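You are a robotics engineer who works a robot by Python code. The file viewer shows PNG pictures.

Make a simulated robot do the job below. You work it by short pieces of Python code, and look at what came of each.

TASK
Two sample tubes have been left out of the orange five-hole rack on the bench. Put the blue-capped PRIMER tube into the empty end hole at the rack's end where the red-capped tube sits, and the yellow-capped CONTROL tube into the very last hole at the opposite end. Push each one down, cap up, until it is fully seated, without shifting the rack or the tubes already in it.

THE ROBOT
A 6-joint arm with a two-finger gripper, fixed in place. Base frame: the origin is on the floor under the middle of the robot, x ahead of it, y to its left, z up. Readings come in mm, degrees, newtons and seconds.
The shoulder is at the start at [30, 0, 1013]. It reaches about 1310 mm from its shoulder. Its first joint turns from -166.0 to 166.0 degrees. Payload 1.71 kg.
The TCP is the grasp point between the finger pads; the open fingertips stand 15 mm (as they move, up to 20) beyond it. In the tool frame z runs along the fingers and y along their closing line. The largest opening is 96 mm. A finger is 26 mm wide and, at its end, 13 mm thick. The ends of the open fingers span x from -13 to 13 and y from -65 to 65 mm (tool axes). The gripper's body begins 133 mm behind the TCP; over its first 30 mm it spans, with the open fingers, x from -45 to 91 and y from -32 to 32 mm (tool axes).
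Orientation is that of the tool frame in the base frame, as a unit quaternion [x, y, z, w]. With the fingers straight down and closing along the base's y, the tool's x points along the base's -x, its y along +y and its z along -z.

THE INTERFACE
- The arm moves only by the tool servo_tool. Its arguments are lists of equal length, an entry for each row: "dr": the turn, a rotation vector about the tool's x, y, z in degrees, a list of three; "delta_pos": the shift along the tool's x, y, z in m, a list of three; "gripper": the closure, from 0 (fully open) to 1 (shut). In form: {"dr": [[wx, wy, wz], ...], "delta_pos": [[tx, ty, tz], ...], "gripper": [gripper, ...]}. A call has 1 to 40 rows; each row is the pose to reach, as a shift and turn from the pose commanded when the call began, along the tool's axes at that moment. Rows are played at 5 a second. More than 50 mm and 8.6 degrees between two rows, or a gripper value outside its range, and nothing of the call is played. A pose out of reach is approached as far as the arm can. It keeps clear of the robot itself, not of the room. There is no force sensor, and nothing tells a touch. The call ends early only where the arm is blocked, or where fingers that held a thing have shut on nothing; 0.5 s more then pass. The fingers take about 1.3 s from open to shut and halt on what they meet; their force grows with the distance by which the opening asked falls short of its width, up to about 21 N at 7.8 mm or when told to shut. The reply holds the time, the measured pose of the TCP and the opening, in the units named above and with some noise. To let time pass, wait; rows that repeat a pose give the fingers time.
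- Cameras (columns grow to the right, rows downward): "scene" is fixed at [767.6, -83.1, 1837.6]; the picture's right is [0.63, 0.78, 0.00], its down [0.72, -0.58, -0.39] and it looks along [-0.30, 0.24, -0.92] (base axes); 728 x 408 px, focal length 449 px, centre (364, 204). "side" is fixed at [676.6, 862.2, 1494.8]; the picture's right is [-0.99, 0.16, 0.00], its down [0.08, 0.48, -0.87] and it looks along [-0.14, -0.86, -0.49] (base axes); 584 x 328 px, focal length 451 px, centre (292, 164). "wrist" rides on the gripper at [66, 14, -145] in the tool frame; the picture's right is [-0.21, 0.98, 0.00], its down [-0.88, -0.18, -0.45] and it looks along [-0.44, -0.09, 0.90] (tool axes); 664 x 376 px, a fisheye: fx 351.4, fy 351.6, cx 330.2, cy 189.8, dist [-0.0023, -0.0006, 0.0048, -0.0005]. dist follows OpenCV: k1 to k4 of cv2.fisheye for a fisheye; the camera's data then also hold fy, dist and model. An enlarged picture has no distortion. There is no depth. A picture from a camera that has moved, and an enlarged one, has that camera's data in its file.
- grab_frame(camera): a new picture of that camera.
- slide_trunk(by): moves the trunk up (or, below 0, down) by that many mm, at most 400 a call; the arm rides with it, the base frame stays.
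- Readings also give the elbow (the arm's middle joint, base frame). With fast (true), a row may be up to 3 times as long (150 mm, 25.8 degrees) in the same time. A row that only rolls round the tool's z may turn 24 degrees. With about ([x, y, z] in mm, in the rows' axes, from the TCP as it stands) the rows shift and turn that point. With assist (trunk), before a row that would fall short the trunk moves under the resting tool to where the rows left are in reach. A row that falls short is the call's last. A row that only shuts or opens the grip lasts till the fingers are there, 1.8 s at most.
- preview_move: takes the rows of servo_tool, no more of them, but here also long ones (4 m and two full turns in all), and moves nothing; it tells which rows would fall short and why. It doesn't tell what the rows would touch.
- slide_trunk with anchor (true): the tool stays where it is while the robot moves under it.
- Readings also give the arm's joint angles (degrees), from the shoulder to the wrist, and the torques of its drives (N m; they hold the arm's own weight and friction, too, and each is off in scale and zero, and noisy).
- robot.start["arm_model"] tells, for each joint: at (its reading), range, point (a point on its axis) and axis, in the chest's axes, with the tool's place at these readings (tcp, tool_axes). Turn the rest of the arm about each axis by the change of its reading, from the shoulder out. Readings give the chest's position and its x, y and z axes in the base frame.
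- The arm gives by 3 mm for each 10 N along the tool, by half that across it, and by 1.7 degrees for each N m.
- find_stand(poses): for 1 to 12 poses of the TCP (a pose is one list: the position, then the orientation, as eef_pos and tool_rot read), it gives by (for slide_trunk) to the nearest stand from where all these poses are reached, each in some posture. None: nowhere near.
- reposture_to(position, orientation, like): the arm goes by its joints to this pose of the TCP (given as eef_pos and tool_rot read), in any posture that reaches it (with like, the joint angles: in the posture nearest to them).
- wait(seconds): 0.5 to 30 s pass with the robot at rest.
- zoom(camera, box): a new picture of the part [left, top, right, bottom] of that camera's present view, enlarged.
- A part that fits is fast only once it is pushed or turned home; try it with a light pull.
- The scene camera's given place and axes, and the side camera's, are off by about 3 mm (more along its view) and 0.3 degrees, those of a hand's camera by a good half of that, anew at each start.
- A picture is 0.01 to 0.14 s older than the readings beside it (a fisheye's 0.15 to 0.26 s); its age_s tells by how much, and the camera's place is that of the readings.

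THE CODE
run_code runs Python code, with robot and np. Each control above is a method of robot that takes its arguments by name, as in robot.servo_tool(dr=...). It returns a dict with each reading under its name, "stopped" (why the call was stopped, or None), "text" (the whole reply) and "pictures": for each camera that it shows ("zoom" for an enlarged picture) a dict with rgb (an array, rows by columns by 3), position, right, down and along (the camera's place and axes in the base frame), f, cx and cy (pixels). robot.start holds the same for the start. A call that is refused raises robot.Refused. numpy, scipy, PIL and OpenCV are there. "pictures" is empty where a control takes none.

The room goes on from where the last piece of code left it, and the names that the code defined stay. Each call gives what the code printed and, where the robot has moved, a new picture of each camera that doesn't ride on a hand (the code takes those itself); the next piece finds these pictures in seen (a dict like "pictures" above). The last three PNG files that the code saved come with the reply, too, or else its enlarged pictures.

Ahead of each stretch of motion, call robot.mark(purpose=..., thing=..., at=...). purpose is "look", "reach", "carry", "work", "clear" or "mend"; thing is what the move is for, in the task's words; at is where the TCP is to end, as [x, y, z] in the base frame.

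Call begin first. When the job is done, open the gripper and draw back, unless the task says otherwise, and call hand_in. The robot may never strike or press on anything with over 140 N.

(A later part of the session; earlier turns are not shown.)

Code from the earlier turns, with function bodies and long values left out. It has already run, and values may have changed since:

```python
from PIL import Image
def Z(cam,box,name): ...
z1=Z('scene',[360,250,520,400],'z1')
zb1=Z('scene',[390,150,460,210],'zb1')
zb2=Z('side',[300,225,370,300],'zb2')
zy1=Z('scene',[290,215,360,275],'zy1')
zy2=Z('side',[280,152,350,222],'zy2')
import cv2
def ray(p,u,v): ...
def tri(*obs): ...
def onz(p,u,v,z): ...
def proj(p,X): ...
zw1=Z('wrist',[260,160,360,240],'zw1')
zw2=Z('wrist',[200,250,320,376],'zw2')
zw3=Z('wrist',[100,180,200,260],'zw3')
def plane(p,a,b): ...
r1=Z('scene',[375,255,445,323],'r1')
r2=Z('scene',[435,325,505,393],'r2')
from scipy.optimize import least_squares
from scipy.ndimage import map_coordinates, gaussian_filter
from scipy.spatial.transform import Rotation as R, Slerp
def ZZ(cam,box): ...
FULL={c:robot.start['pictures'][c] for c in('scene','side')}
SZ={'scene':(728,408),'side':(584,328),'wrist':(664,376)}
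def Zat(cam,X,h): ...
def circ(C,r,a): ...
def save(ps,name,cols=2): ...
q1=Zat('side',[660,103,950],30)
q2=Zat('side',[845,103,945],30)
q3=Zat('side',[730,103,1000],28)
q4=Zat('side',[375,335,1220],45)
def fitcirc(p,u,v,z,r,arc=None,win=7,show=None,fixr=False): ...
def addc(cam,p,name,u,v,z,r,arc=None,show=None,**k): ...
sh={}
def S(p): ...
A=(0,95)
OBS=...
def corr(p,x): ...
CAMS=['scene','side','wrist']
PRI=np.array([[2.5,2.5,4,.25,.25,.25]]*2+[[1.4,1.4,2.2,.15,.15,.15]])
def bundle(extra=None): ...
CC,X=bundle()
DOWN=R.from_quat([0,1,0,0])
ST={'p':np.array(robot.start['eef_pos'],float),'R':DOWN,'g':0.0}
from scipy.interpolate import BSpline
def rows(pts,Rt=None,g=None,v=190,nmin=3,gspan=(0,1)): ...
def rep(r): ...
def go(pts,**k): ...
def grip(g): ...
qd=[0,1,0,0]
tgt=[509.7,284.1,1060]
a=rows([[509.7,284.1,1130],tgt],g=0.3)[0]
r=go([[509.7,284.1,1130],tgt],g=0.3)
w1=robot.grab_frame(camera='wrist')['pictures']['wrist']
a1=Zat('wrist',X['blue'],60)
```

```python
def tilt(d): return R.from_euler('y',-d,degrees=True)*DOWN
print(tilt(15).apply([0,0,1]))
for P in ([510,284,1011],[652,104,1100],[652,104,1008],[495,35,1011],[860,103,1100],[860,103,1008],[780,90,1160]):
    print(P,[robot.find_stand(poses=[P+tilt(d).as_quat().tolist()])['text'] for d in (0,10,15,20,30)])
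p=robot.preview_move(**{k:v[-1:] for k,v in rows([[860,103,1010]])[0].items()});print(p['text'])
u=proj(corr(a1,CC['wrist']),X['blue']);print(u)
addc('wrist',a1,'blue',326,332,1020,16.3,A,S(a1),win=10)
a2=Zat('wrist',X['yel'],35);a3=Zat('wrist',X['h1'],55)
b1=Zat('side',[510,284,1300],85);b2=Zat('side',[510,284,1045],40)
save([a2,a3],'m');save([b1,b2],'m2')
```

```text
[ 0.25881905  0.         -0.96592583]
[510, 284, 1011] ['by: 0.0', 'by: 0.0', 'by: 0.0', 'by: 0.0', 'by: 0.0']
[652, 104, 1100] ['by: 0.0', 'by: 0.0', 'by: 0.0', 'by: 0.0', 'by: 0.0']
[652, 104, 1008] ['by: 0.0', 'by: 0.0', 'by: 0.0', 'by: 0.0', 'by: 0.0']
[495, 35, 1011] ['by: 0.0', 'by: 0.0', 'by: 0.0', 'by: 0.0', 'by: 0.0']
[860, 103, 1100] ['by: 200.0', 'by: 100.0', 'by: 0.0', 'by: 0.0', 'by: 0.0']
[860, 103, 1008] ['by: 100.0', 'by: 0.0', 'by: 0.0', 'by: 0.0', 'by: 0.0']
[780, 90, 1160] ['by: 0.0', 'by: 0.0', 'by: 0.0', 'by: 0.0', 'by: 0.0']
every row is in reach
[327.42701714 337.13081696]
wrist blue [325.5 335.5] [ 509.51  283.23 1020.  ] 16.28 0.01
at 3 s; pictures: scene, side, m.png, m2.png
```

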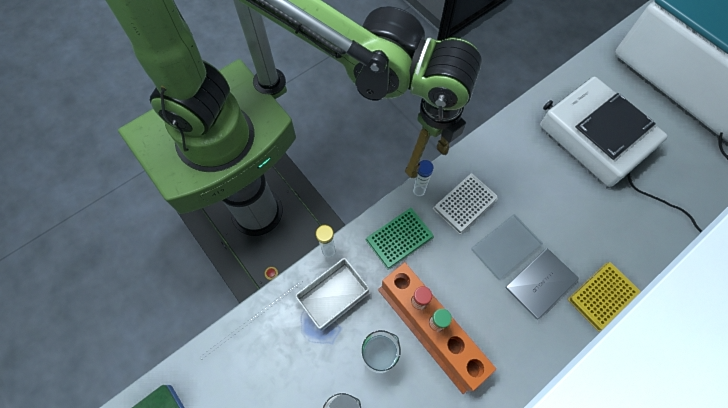

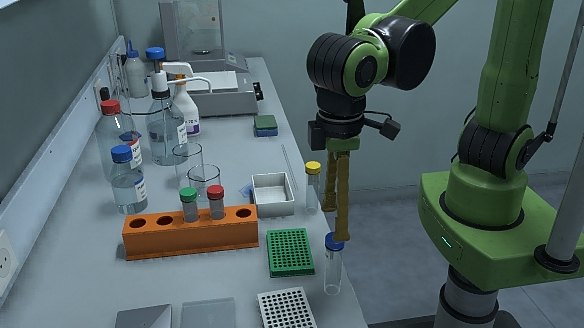

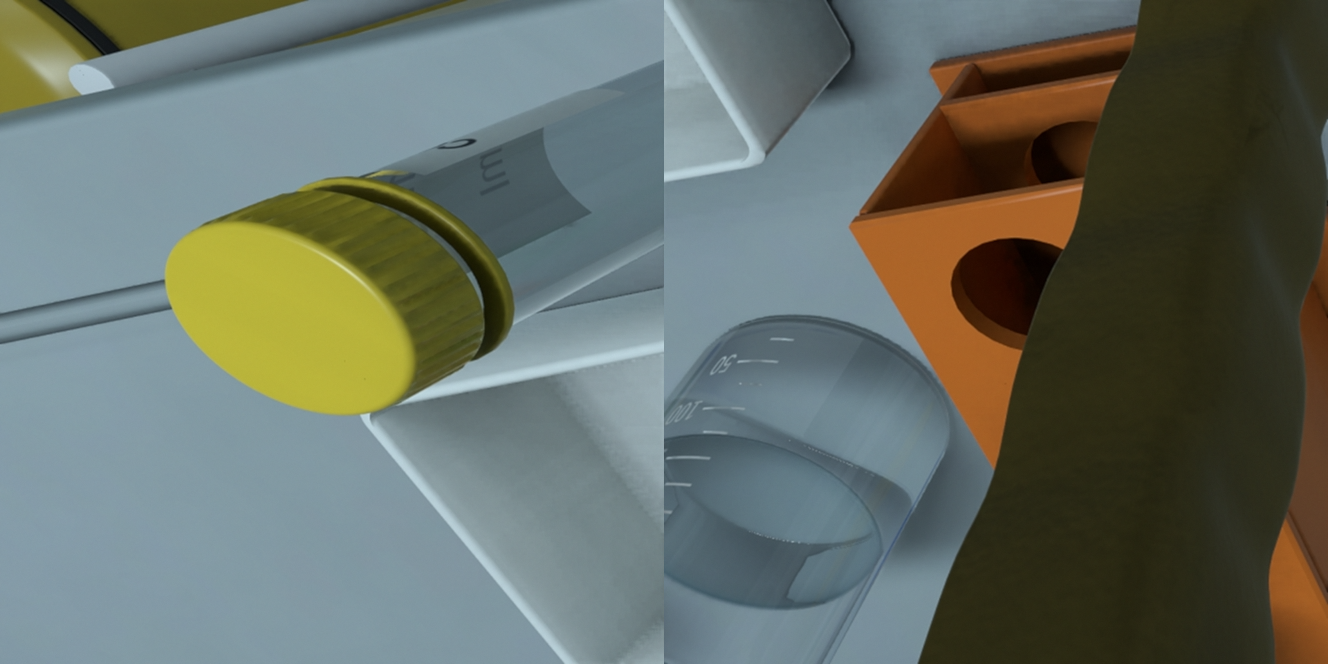

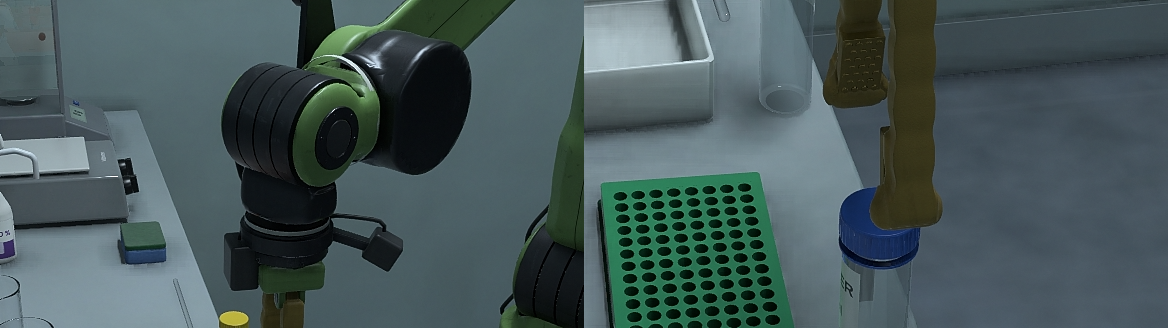

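```python
addc('wrist',a2,'yel',290,318,1020,16.3,A,S(a2),win=10)
OBS.append(('wrist',a3,'c2',(850-664,225)))
CC,X=bundle()
# overlay TCP, finger ends on the side zoom and wrist picture
Rm=R.from_quat(r['tool_rot']);pm=np.array(r['eef_pos'])
a4=ZZ('wrist',[200,90,460,290])
out=[]
for cam,p in(('side',b2),('wrist',a4),('scene',Zat('scene',[510,284,1045],34))):
    im=p['rgb'].copy();q=corr(p,CC[cam])
    for sy in(-1,1):
        for x in(-10,0,10):
            for z in(-15,0,15):
                e=proj(q,pm+Rm.apply([x,sy*33.5,z]));cv2.circle(im,(int(e[0]),int(e[1])),2,(255,0,0),-1)
    out.append(im)
save([out[1],out[2]],'m');save([cv2.resize(out[0],None,fx=2,fy=2)],'m2',1)
```

```text
wrist yel [289.7 323. ] [ 494.64   32.08 1020.  ] 16.21 0.04
[[-0.99 -1.43 -2.05  0.21 -0.12 -0.07]
 [-1.07 -0.27  2.82  0.03  0.02  0.1 ]
 [ 0.45 -0.07  0.76 -0.05  0.06 -0.03]] rms 0.28 max 0.89
blue [ 509.5  283.9 1021.1] [1.4 1.4 2. ]
c1 [626.  133.5 960.2] [1.6 1.6 2.2]
c2 [625.9  74.7 961.3] [1.6 1.6 2.2]
c3 [884.6 132.7 960.9] [2.  1.7 2.3]
c4 [884.9  73.9 961.1] [2.1 1.8 2.4]
green [ 755.4  103.8 1024.8] [1.8 1.6 2.1]
h1 [651.6 103.8 961.8] [1.6 1.6 2.2]
h4 [807.3 103.5 961.7] [1.9 1.6 2.2]
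h5 [859.2 103.3 961.7] [2.  1.7 2.2]
red [ 703.7  104.  1024.8] [1.7 1.6 2.1]
yel [ 495.    35.4 1021.1] [1.5 1.6 2. ]
at 3 s; pictures: m.png, m2.png
```

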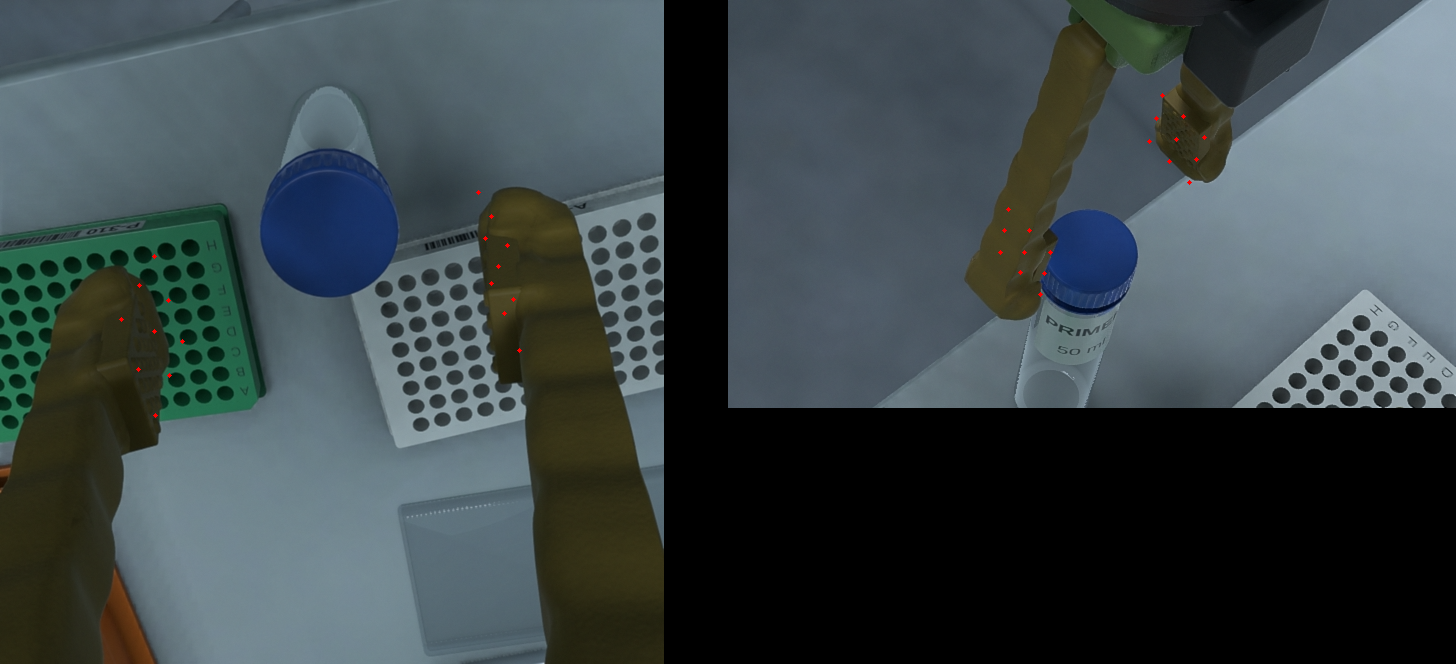

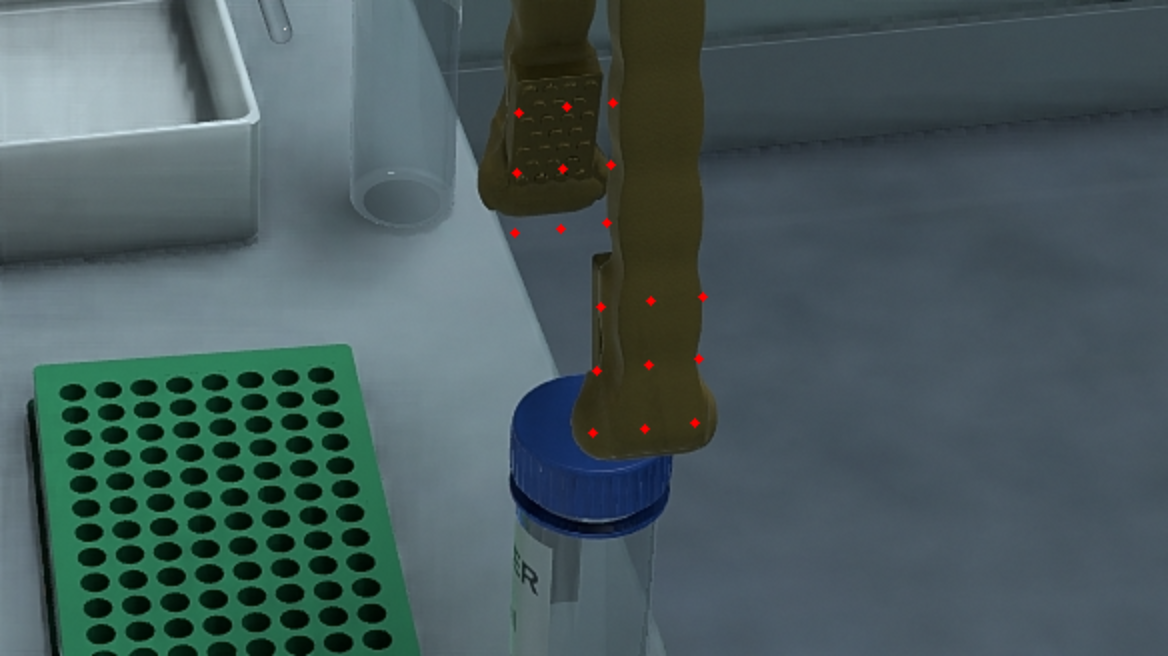

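```python
f1=Zat('wrist',pm+Rm.apply([0,-38,-10]),48);f2=Zat('wrist',pm+Rm.apply([0,38,-10]),48)
f3=Zat('side',pm+Rm.apply([0,-8,-10]),27);f4=Zat('scene',pm+Rm.apply([0,5,-10]),34)
save([f1,f2],'m')
save([cv2.resize(np.clip(f3['rgb'][:,150:450]*2.2,0,255).astype(np.uint8),None,fx=3,fy=3,interpolation=cv2.INTER_CUBIC)],'m2',1)
save([cv2.resize(np.clip(f4['rgb'][40:340,230:530]*1.8,0,255).astype(np.uint8),None,fx=3,fy=3,interpolation=cv2.INTER_CUBIC)],'m3',1)
```

```text
at 3 s; pictures: m.png, m2.png, m3.png
```

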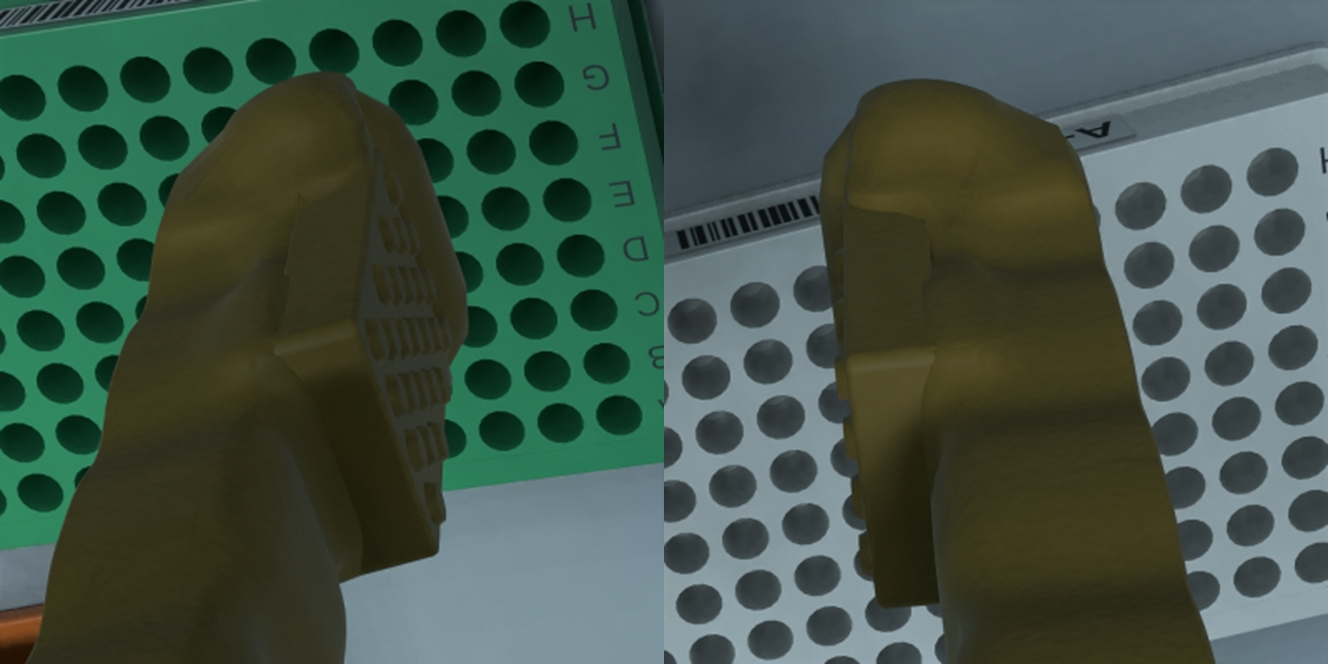

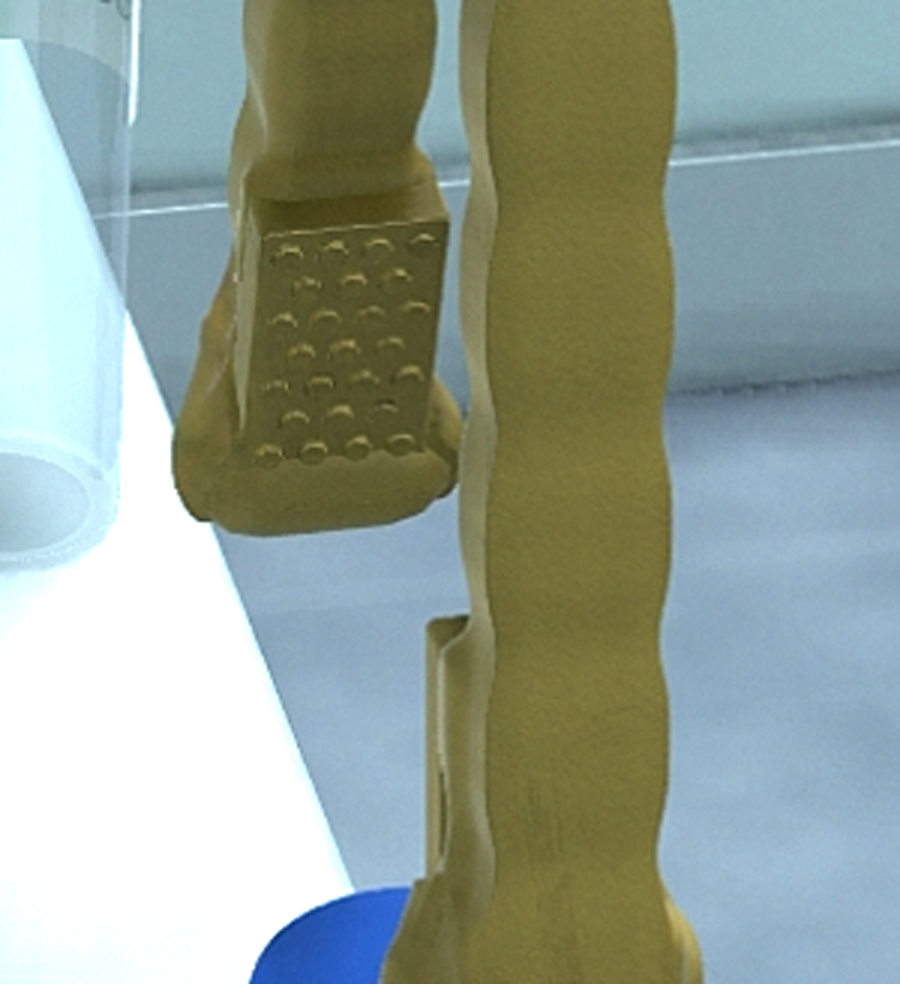

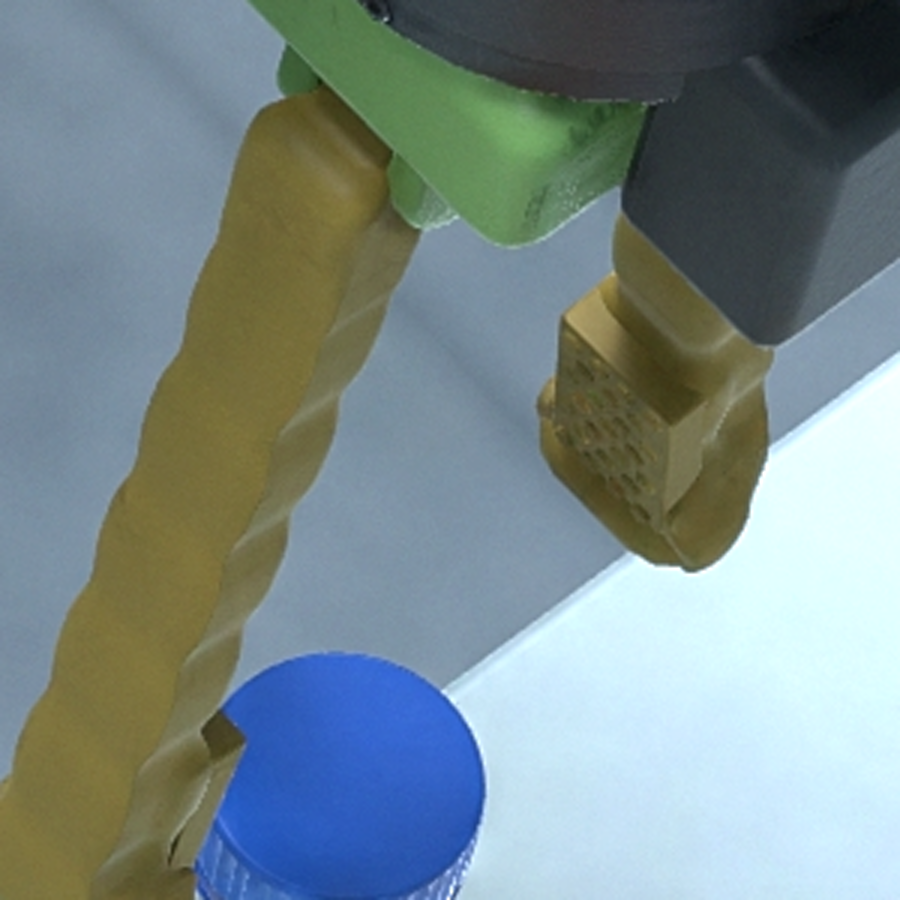

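```python
sd=lambda u,v:(u/3+150,v/3);sc=lambda u,v:(u/3+230,v/3+40)
OBS+=[('wrist',f1,'ppm',(357,322)),('side',f3,'ppm',sd(448,220)),
('wrist',f1,'pmm',(439,553)),('side',f3,'pmm',sd(263,236)),('scene',f4,'pmm',sc(246,741)),
('wrist',f2,'ppp',(848-664,357)),('scene',f4,'ppp',sc(562,316)),
('wrist',f2,'pmp',(877-664,607)),('scene',f4,'pmp',sc(669,426)),('side',f3,'pmp',sd(427,620))]
pm1,Rm1=pm.copy(),Rm
def ex(c,X):
    T={n:Rm1.inv().apply(X[n]-pm1) for n in('ppm','pmm','ppp','pmp')};m=sum(T.values())/4
    return m[:2]/.3
CC,X=bundle()
for n in('ppm','pmm','ppp','pmp'):print(n,Rm1.inv().apply(X[n]-pm1).round(1))
CC,X=bundle(ex)
for n in('ppm','pmm','ppp','pmp'):print(n,Rm1.inv().apply(X[n]-pm1).round(1))
```

```text
[[-0.74 -1.58 -1.98  0.2  -0.14 -0.07]
 [-1.56 -0.08  2.83  0.03  0.05  0.1 ]
 [ 0.33 -0.18  0.51 -0.04  0.1  -0.02]] rms 0.29 max 0.9
blue [ 509.4  284.  1020.9] [1.4 1.3 1.9]
c1 [626.  133.5 960. ] [1.6 1.5 2.2]
c2 [625.9  74.7 961.1] [1.6 1.6 2.1]
c3 [884.6 132.8 960.7] [2.  1.7 2.3]
c4 [884.9  74.  960.9] [2.  1.7 2.3]
green [ 755.4  103.9 1024.7] [1.8 1.6 2. ]
h1 [651.6 103.9 961.6] [1.6 1.5 2.2]
h4 [807.3 103.5 961.5] [1.8 1.6 2.2]
h5 [859.2 103.4 961.5] [1.9 1.6 2.2]
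pmm [ 519.4  251.3 1083.4] [1.4 1.3 1.8]
pmp [ 519.3  311.2 1083.7] [1.4 1.3 1.8]
ppm [ 502.   251.4 1083.5] [1.4 1.3 1.9]
ppp [ 501.9  311.5 1083.7] [1.4 1.3 1.9]
red [ 703.7  104.1 1024.7] [1.6 1.5 2. ]
yel [ 494.9   35.4 1021. ] [1.5 1.6 1.9]
ppm [  6.6 -31.5 -23.4]
pmm [-10.8 -31.6 -23.4]
ppp [  6.7  28.6 -23.4]
pmp [-10.7  28.3 -23.4]
[[-0.73 -2.6  -1.21  0.3  -0.14 -0.07]
 [-0.17 -0.18  1.79  0.02  0.11  0.09]
 [ 1.34 -1.8  -0.9  -0.02  0.1  -0.01]] rms 0.34 max 1.28
blue [ 507.4  285.5 1021.5] [0.4 0.4 2. ]
c1 [623.9 135.1 960.5] [0.7 0.7 2.2]
c2 [623.7  76.3 961.6] [0.7 0.8 2.2]
c3 [882.3 134.3 961.2] [1.3 1.  2.3]
c4 [882.5  75.5 961.4] [1.3 1.1 2.4]
green [ 753.3  105.3 1025.1] [0.9 0.9 2.1]
h1 [649.4 105.4 962.1] [0.7 0.8 2.3]
h4 [805.1 105.  962. ] [1.  0.9 2.3]
h5 [856.9 104.9 962. ] [1.2 1.  2.3]
pmm [ 517.4  252.8 1084. ] [0.4 0.4 1.9]
pmp [ 517.3  312.7 1084.3] [0.4 0.4 1.9]
ppm [ 500.   252.9 1084.1] [0.4 0.4 1.9]
ppp [ 499.9  313.  1084.4] [0.4 0.4 2. ]
red [ 701.6  105.6 1025.1] [0.8 0.9 2.1]
yel [ 492.8   36.9 1021.5] [0.6 0.8 2. ]
ppm [  8.6 -30.  -24. ]
pmm [ -8.8 -30.1 -24. ]
ppp [  8.7  30.1 -24. ]
pmp [ -8.8  29.8 -24. ]
at 3 s; pictures: none, as the robot has not moved
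```

```python
robot.mark(purpose='reach',thing='blue-capped PRIMER tube',at=[507.4,285.5,1006])
r=go([[508.3,286.3,1035],[508.3,286.3,1006]],g=0.5,v=90)
print(np.array(r['eef_pos'])[:2]-X['blue'][:2])
if np.abs(np.array(r['eef_pos'])[:2]-X['blue'][:2]).max()<1.6:
    r=grip(1.0)
rg=r
g1=Zat('side',[507,285,965],48);g2=Zat('wrist',[507,285,990],75)
save([g1,g2],'m')
```

```text
stopped None t 4.3 pos [508.3, 287.6, 1006.7] cmd [ 508.3  286.3 1006. ] roterr [0.   0.11 0.  ] gap 48.2
  q [-32.0, 5.7, 0.0, 121.9, -0.4, 89.3, 32.0] tau [0.71, -13.41, 0.75, -13.72, 0.03, -0.03, -0.09] elbow [71.1, 24.7, 1508.5] chest [15.7, 0.4, 1011.7]
[0.89376967 2.11300363]
at 4 s; pictures: scene, side, m.png
```

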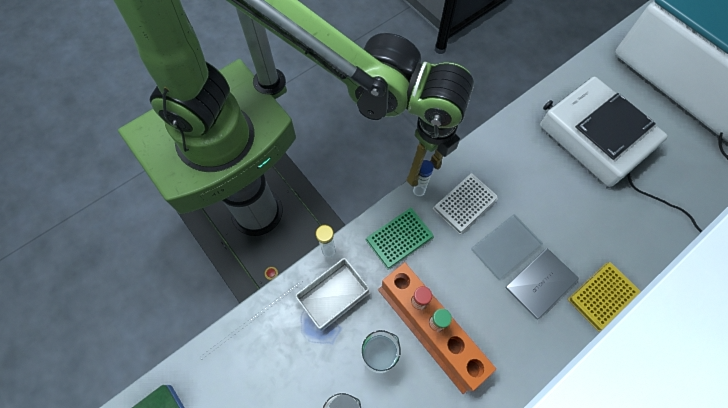

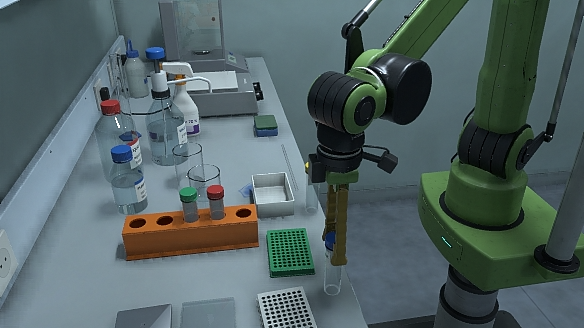

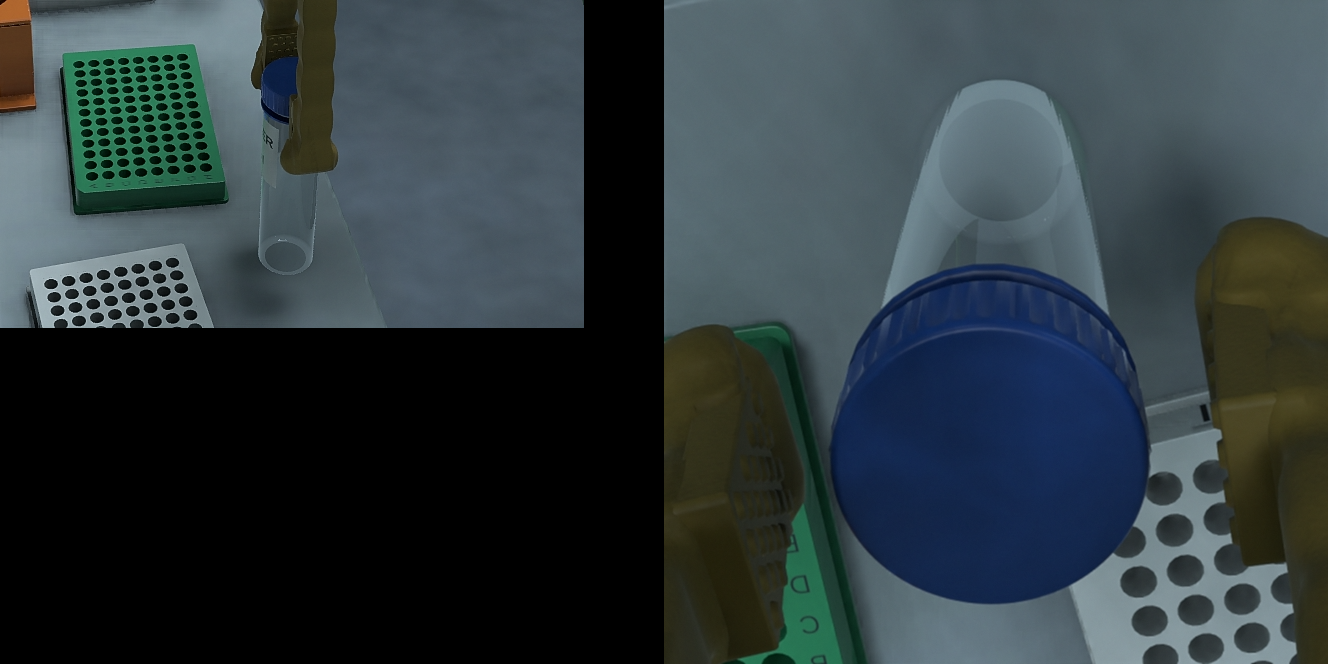

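```python
q=corr(g2,CC['wrist']);u=proj(q,X['blue'])
print(fitcirc(q,u[0],u[1],X['blue'][2],16.2,A,win=14))
for n,uv in dict(ppm=(731-664,498),pmm=(783-664,645),ppp=(1222-664,399),pmp=(1240-664,565)).items():
    print(n,onz(q,*uv,1006.7+22.8).round(1))
```

```text
(array([325.83872284, 468.40199445]), array([ 506.62,  286.19, 1021.51]), 15.75, 0.01)
ppm [ 500.8  262.7 1029.5]
pmm [ 517.7  263.  1029.5]
ppp [ 500.2  309.4 1029.5]
pmp [ 517.8  308.5 1029.5]
at 4 s; pictures: none, as the robot has not moved
```

```python
g2b=Zat('wrist',[507,285,990],75)
print(g2['position'],g2b['position'],g2['along'],g2b['along'],g2b['age_s'])
q=corr(g2b,CC['wrist']);u=proj(q,X['blue'])
print(fitcirc(q,u[0],u[1],X['blue'][2],16.2,A,win=14))
save([g2,g2b],'m')
```

```text
[ 444.2  300.7 1153.2] [ 444.2  300.7 1153.2] [ 0.435  -0.0913 -0.8959] [ 0.435  -0.0913 -0.8959] 0.217
(array([325.83824018, 468.4463301 ]), array([ 506.63,  286.18, 1021.51]), 15.75, 0.01)
at 4 s; pictures: m.png
```

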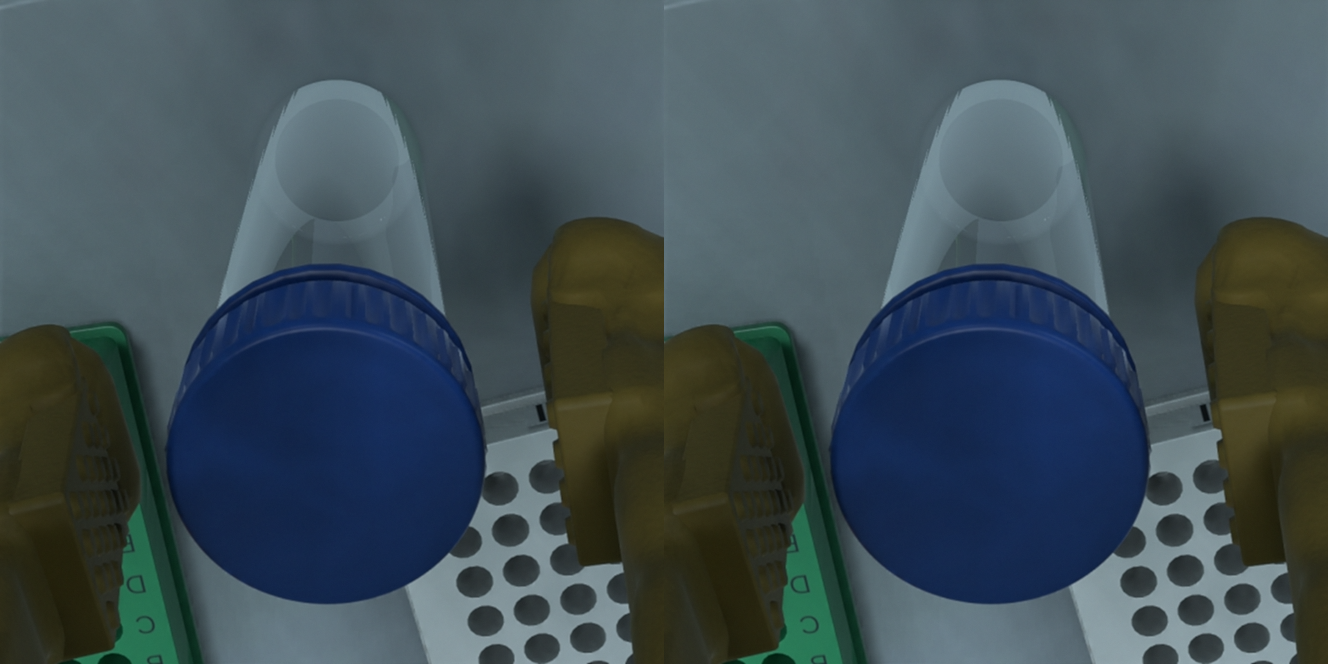

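```python
pm=np.array(rg['eef_pos']);Rm=R.from_quat(rg['tool_rot'])
f5=Zat('side',pm+[0,0,8],27);f6=Zat('scene',pm+[0,0,8],34)
def ov(p,cam,pts,crop,gain):
    im=cv2.resize(np.clip(p['rgb'][crop[1]:crop[1]+300,crop[0]:crop[0]+300]*gain,0,255).astype(np.uint8),None,fx=3,fy=3,interpolation=cv2.INTER_CUBIC)
    for P in pts:
        e=(proj(corr(p,CC[cam]),P)-crop)*3;cv2.circle(im,(int(e[0]),int(e[1])),2,(255,0,0),-1)
    return im
pts=[pm+Rm.apply([x,y,-22.8]) for x in(-8.7,8.7) for y in(-22.5,22.5)]+list(circ(X['blue'],16.2,np.linspace(0,6.28,30)))
save([ov(f5,'side',pts,(150,20),2.2),ov(f6,'scene',pts,(214,50),1.8)],'m')
print(a1['position'],a1['f'],g2['f'],a1['cx'],a1['cy'],g2['cx'],g2['cy'])
```

```text
[ 445.1  297.3 1205.9] 1871.8 1486.2 332.7 553.5 355.8 462.0
at 4 s; pictures: m.png
```

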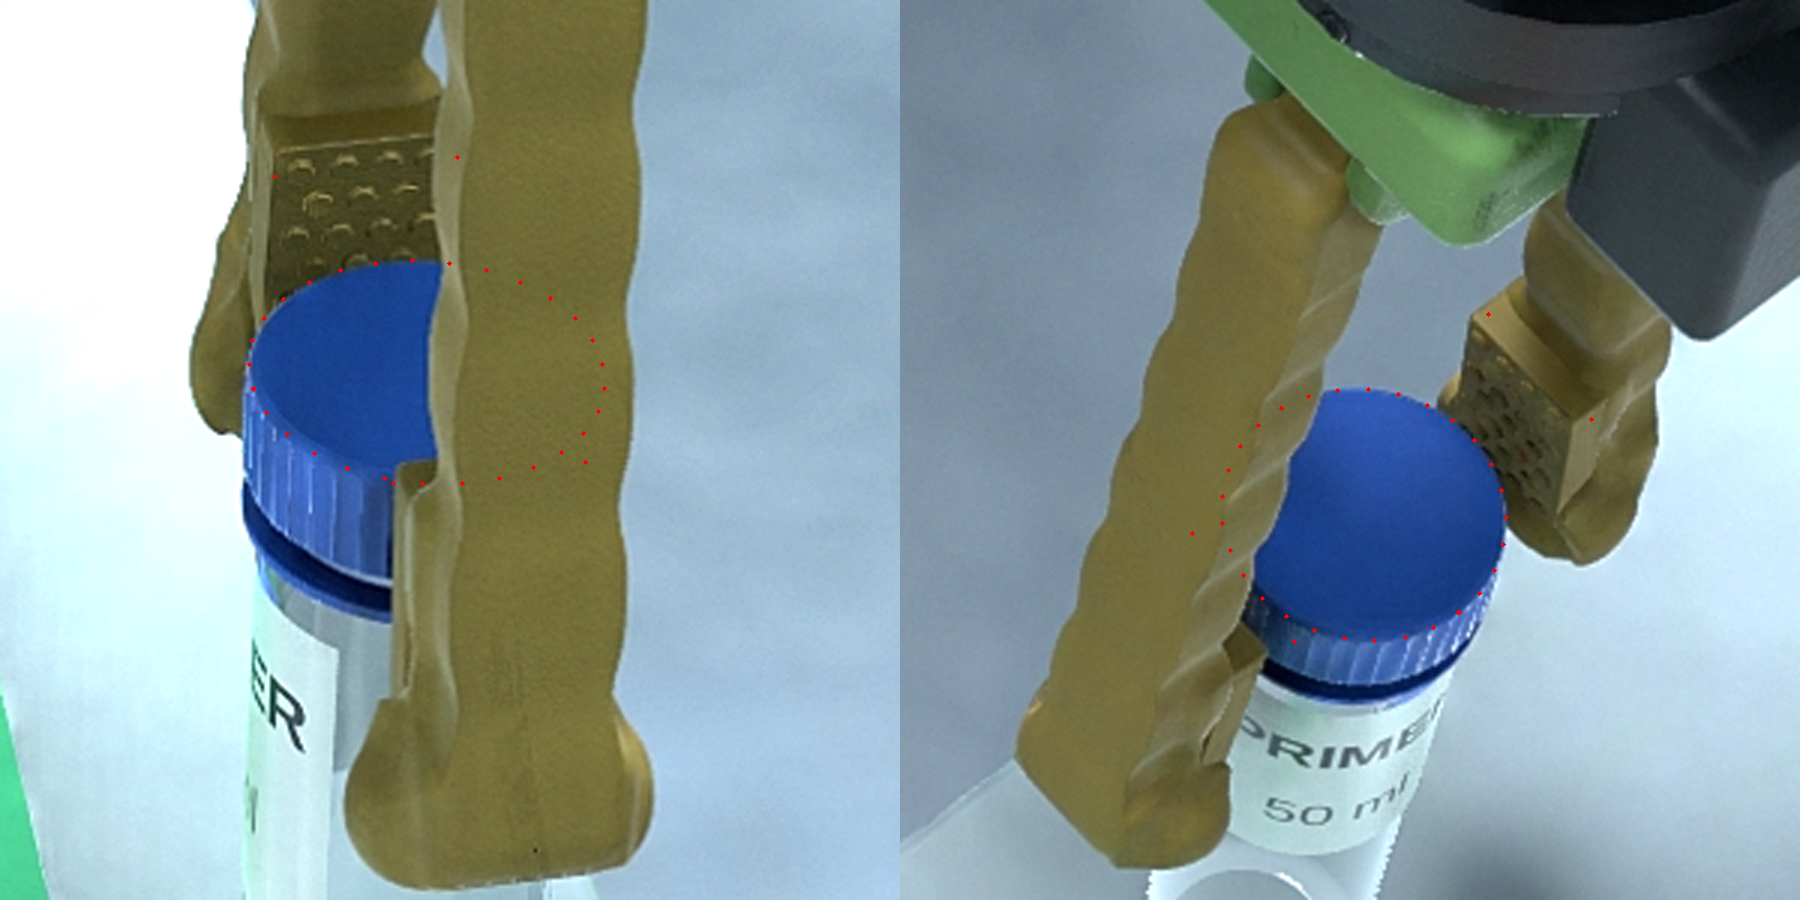

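```python
r=grip(1.0);rg=r
g2c=Zat('wrist',[507,285,990],75)
q=corr(g2c,CC['wrist']);u=proj(q,X['blue'])
print(g2c['position'],fitcirc(q,u[0],u[1],X['blue'][2],16.2,(0,60),win=14))
pm=np.array(rg['eef_pos']);Rm=R.from_quat(rg['tool_rot'])
f5=Zat('side',pm+[0,0,8],27);f6=Zat('scene',pm+[0,0,8],34);g1=Zat('side',[507,285,965],48)
pts=[pm+Rm.apply([x,y,-22.8]) for x in(-8.7,8.7) for y in(-16,16)]+list(circ(X['blue'],16.2,np.linspace(0,6.28,30)))
save([ov(f5,'side',pts,(150,20),2.2),ov(f6,'scene',pts,(214,50),1.8)],'m');save([g1,g2c],'m2')
```

```text
stopped None t 5.3 pos [507.9, 285.4, 1007.8] cmd [ 508.3  286.3 1006. ] roterr [0.   0.23 0.11] gap 31.1
  q [-31.9, 5.7, 0.0, 121.9, -0.3, 89.4, 31.8] tau [0.47, -13.28, 1.04, -13.31, 0.04, 0.03, -0.06] elbow [71.1, 24.7, 1508.5] chest [15.7, 0.5, 1011.7]
[ 443.3  300.1 1152.1] (array([316.15600914, 474.74254634]), array([ 506.62,  285.44, 1021.51]), 16.04, 0.01)
at 5 s; pictures: scene, side, m.png, m2.png
```

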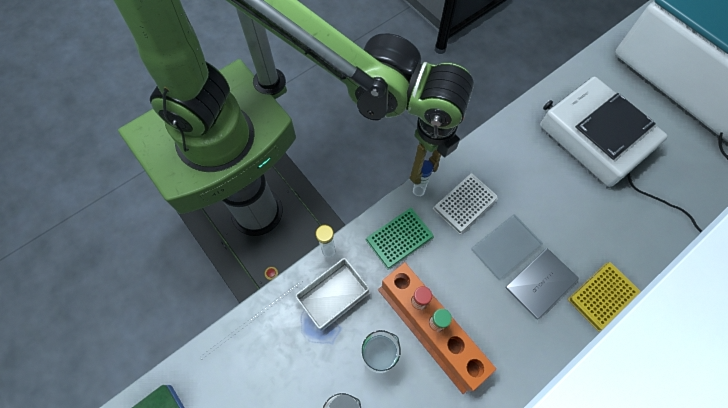

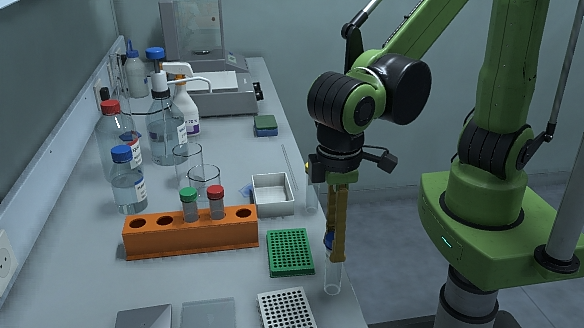

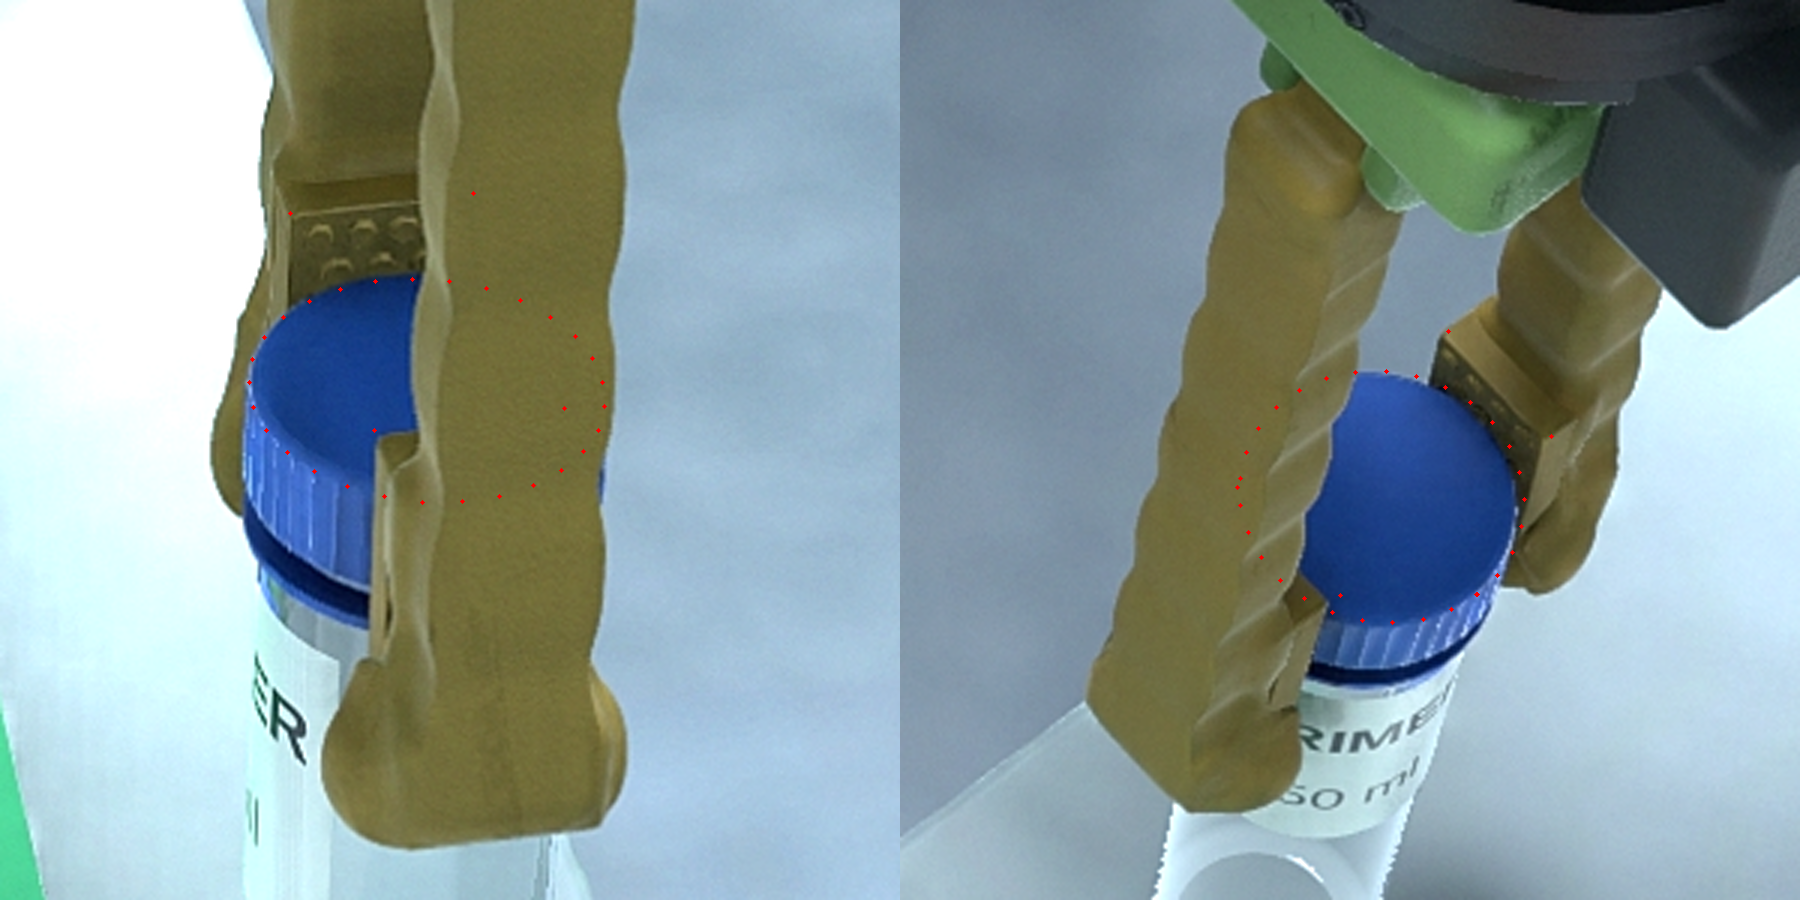

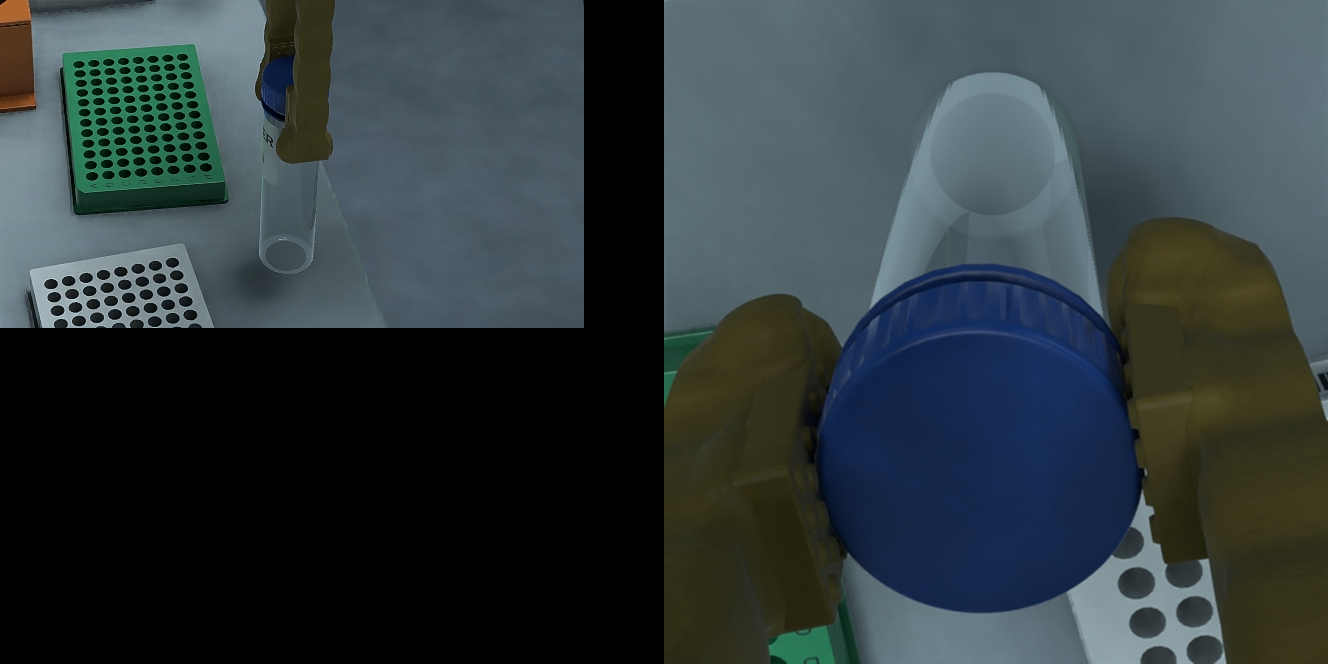

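```python
robot.mark(purpose='carry',thing='blue-capped PRIMER tube',at=[650.4,106.5,1074])
r=go([[508.3,286.3,1100],[580,196,1110],[650.4,106.5,1110],[650.4,106.5,1074]],v=190)
h1=Zat('side',X['h1']+[0,0,5],27);h2=Zat('wrist',X['h1']+[0,0,10],40);h3=Zat('scene',X['h1']+[0,0,20],34);h4=Zat('side',X['h1']+[0,0,65],45)
save([h1,h3,h4,h2],'m')
```

```text
stopped None t 8.3 pos [650.3, 106.1, 1074.6] cmd [ 650.4  106.5 1074. ] roterr [0.   0.11 0.11] gap 31.1
  q [-10.0, 9.3, 0.0, 111.5, -0.1, 89.2, 10.0] tau [0.2, -15.92, 1.05, -15.05, -0.06, 0.16, -0.05] elbow [108.2, 13.8, 1506.6] chest [15.8, 0.6, 1011.7]
at 8 s; pictures: scene, side, m.png
```

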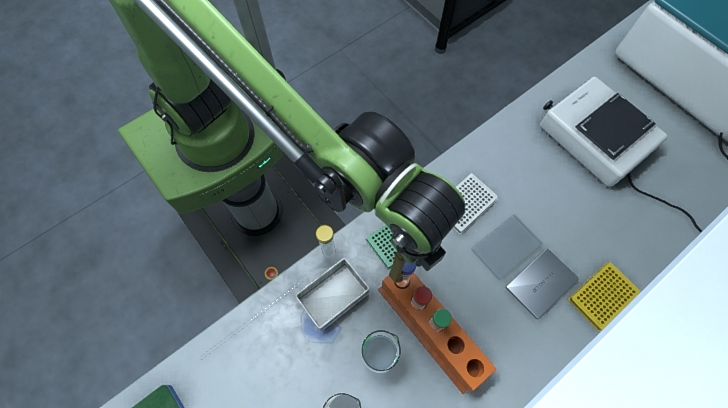

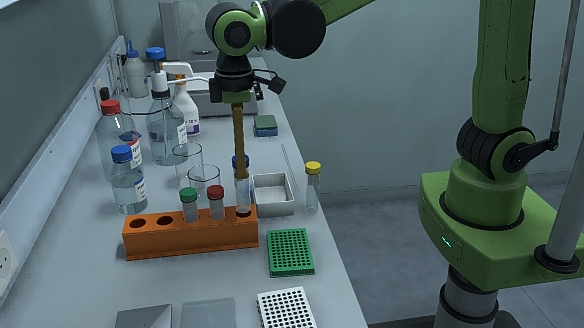

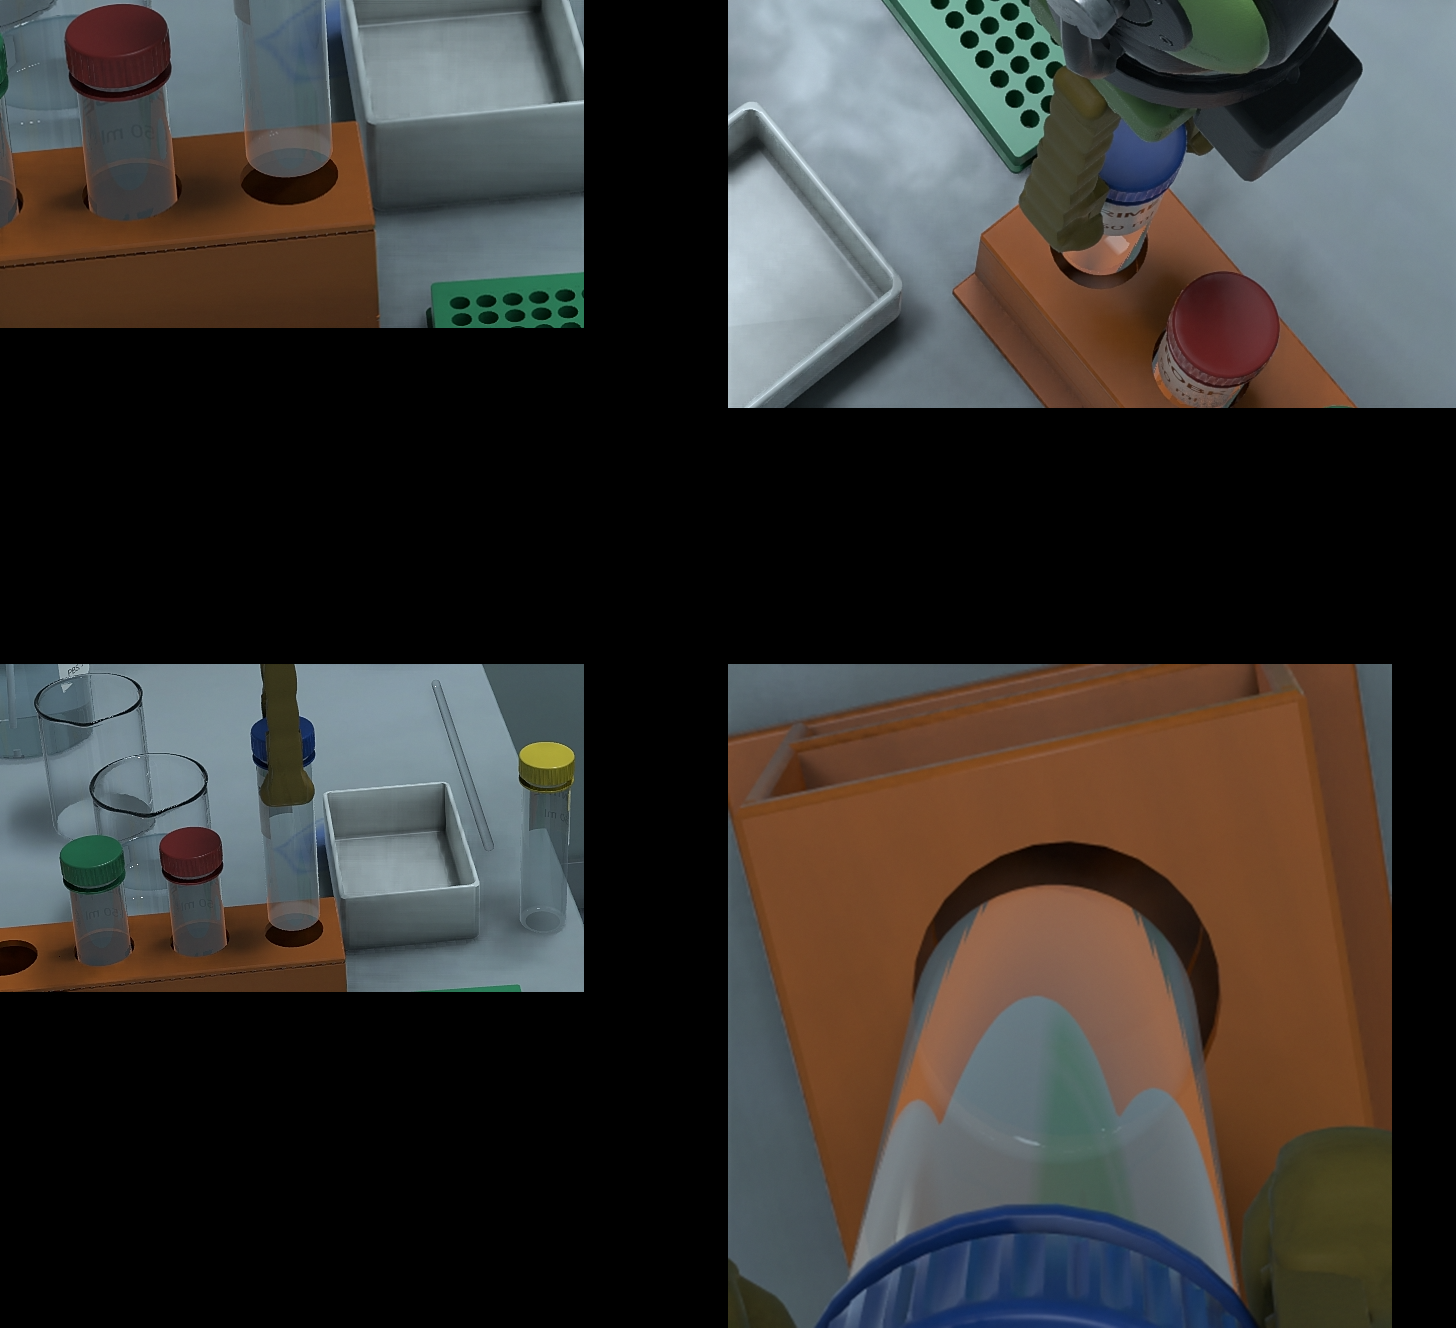

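```python
NEAR=(180,75)
def align(Hn,ps,zf,rr=14):
    H=X[Hn];obs=[];ims=[]
    for cam,p in ps:
        q=corr(p,CC[cam]);im=p['rgb'].copy();u=proj(q,H)
        _,C,r_,e=fitcirc(q,u[0],u[1],H[2],16.3,NEAR,win=12 if cam=='wrist' else 4,show=im,fixr=True)
        print(cam,'hole',(C-H).round(2),r_,e)
        q['position']=q['position']-(C-H)
        u=proj(q,[H[0],H[1],zf])
        uv,C,r_,e=fitcirc(q,u[0],u[1],zf,rr,(180,65),win=16 if cam=='wrist' else 6,show=im)
        print(cam,'foot',(C-H).round(2),r_,e);obs.append((q,*uv));ims.append(im)
    F,e=tri(*obs);print('foot rel hole',(F-H).round(2),e)
    return F,obs,ims
F,obs,ims=align('h1',[('side',h1),('scene',h3),('wrist',h2)],972)
# cap position, by the hand camera, with the same correction
hc=Zat('wrist',ST['p']+[0,0,0],75);q=corr(hc,CC['wrist']);q['position']=obs[-1][0]['position']
zc=F[2]+118;u=proj(q,[F[0],F[1],zc]);imc=hc['rgb'].copy()
print('cap',fitcirc(q,u[0],u[1],zc,16.1,(0,60),win=25,show=imc))
hs=Zat('side',ST['p']+[0,0,0],27);qs=corr(hs,CC['side']);ims2=hs['rgb'].copy()
for e in proj(qs,circ([X['h1'][0],X['h1'][1],zc],16.3,np.linspace(0,6.28,40))):cv2.circle(ims2,(int(e[0]),int(e[1])),0,(255,0,0),-1)
save([ims[2],imc,ims[0],ims[1]],'m');save([cv2.resize(ims2[60:260,190:390],None,fx=4,fy=4,interpolation=cv2.INTER_CUBIC)],'m2',1)
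```

```text
side hole [ 0.17 -0.09  0.  ] 16.3 0.03
side foot [-0.62  0.76  9.9 ] 13.99 0.02
scene hole [-0.02  0.04  0.  ] 16.3 0.04
scene foot [-0.6  -0.17  9.9 ] 14.31 0.06
wrist hole [0.17 2.06 0.  ] 16.3 0.03
wrist foot [ 0.23 -1.26  9.9 ] 14.55 0.01
foot rel hole [-0.29 -0.54  9.5 ] [0.5, 0.6, 1.0]
cap (array([312.05233923, 412.25750371]), array([ 649.43,  104.03, 1089.6 ]), 16.24, 0.01)
at 8 s; pictures: m.png, m2.png
```

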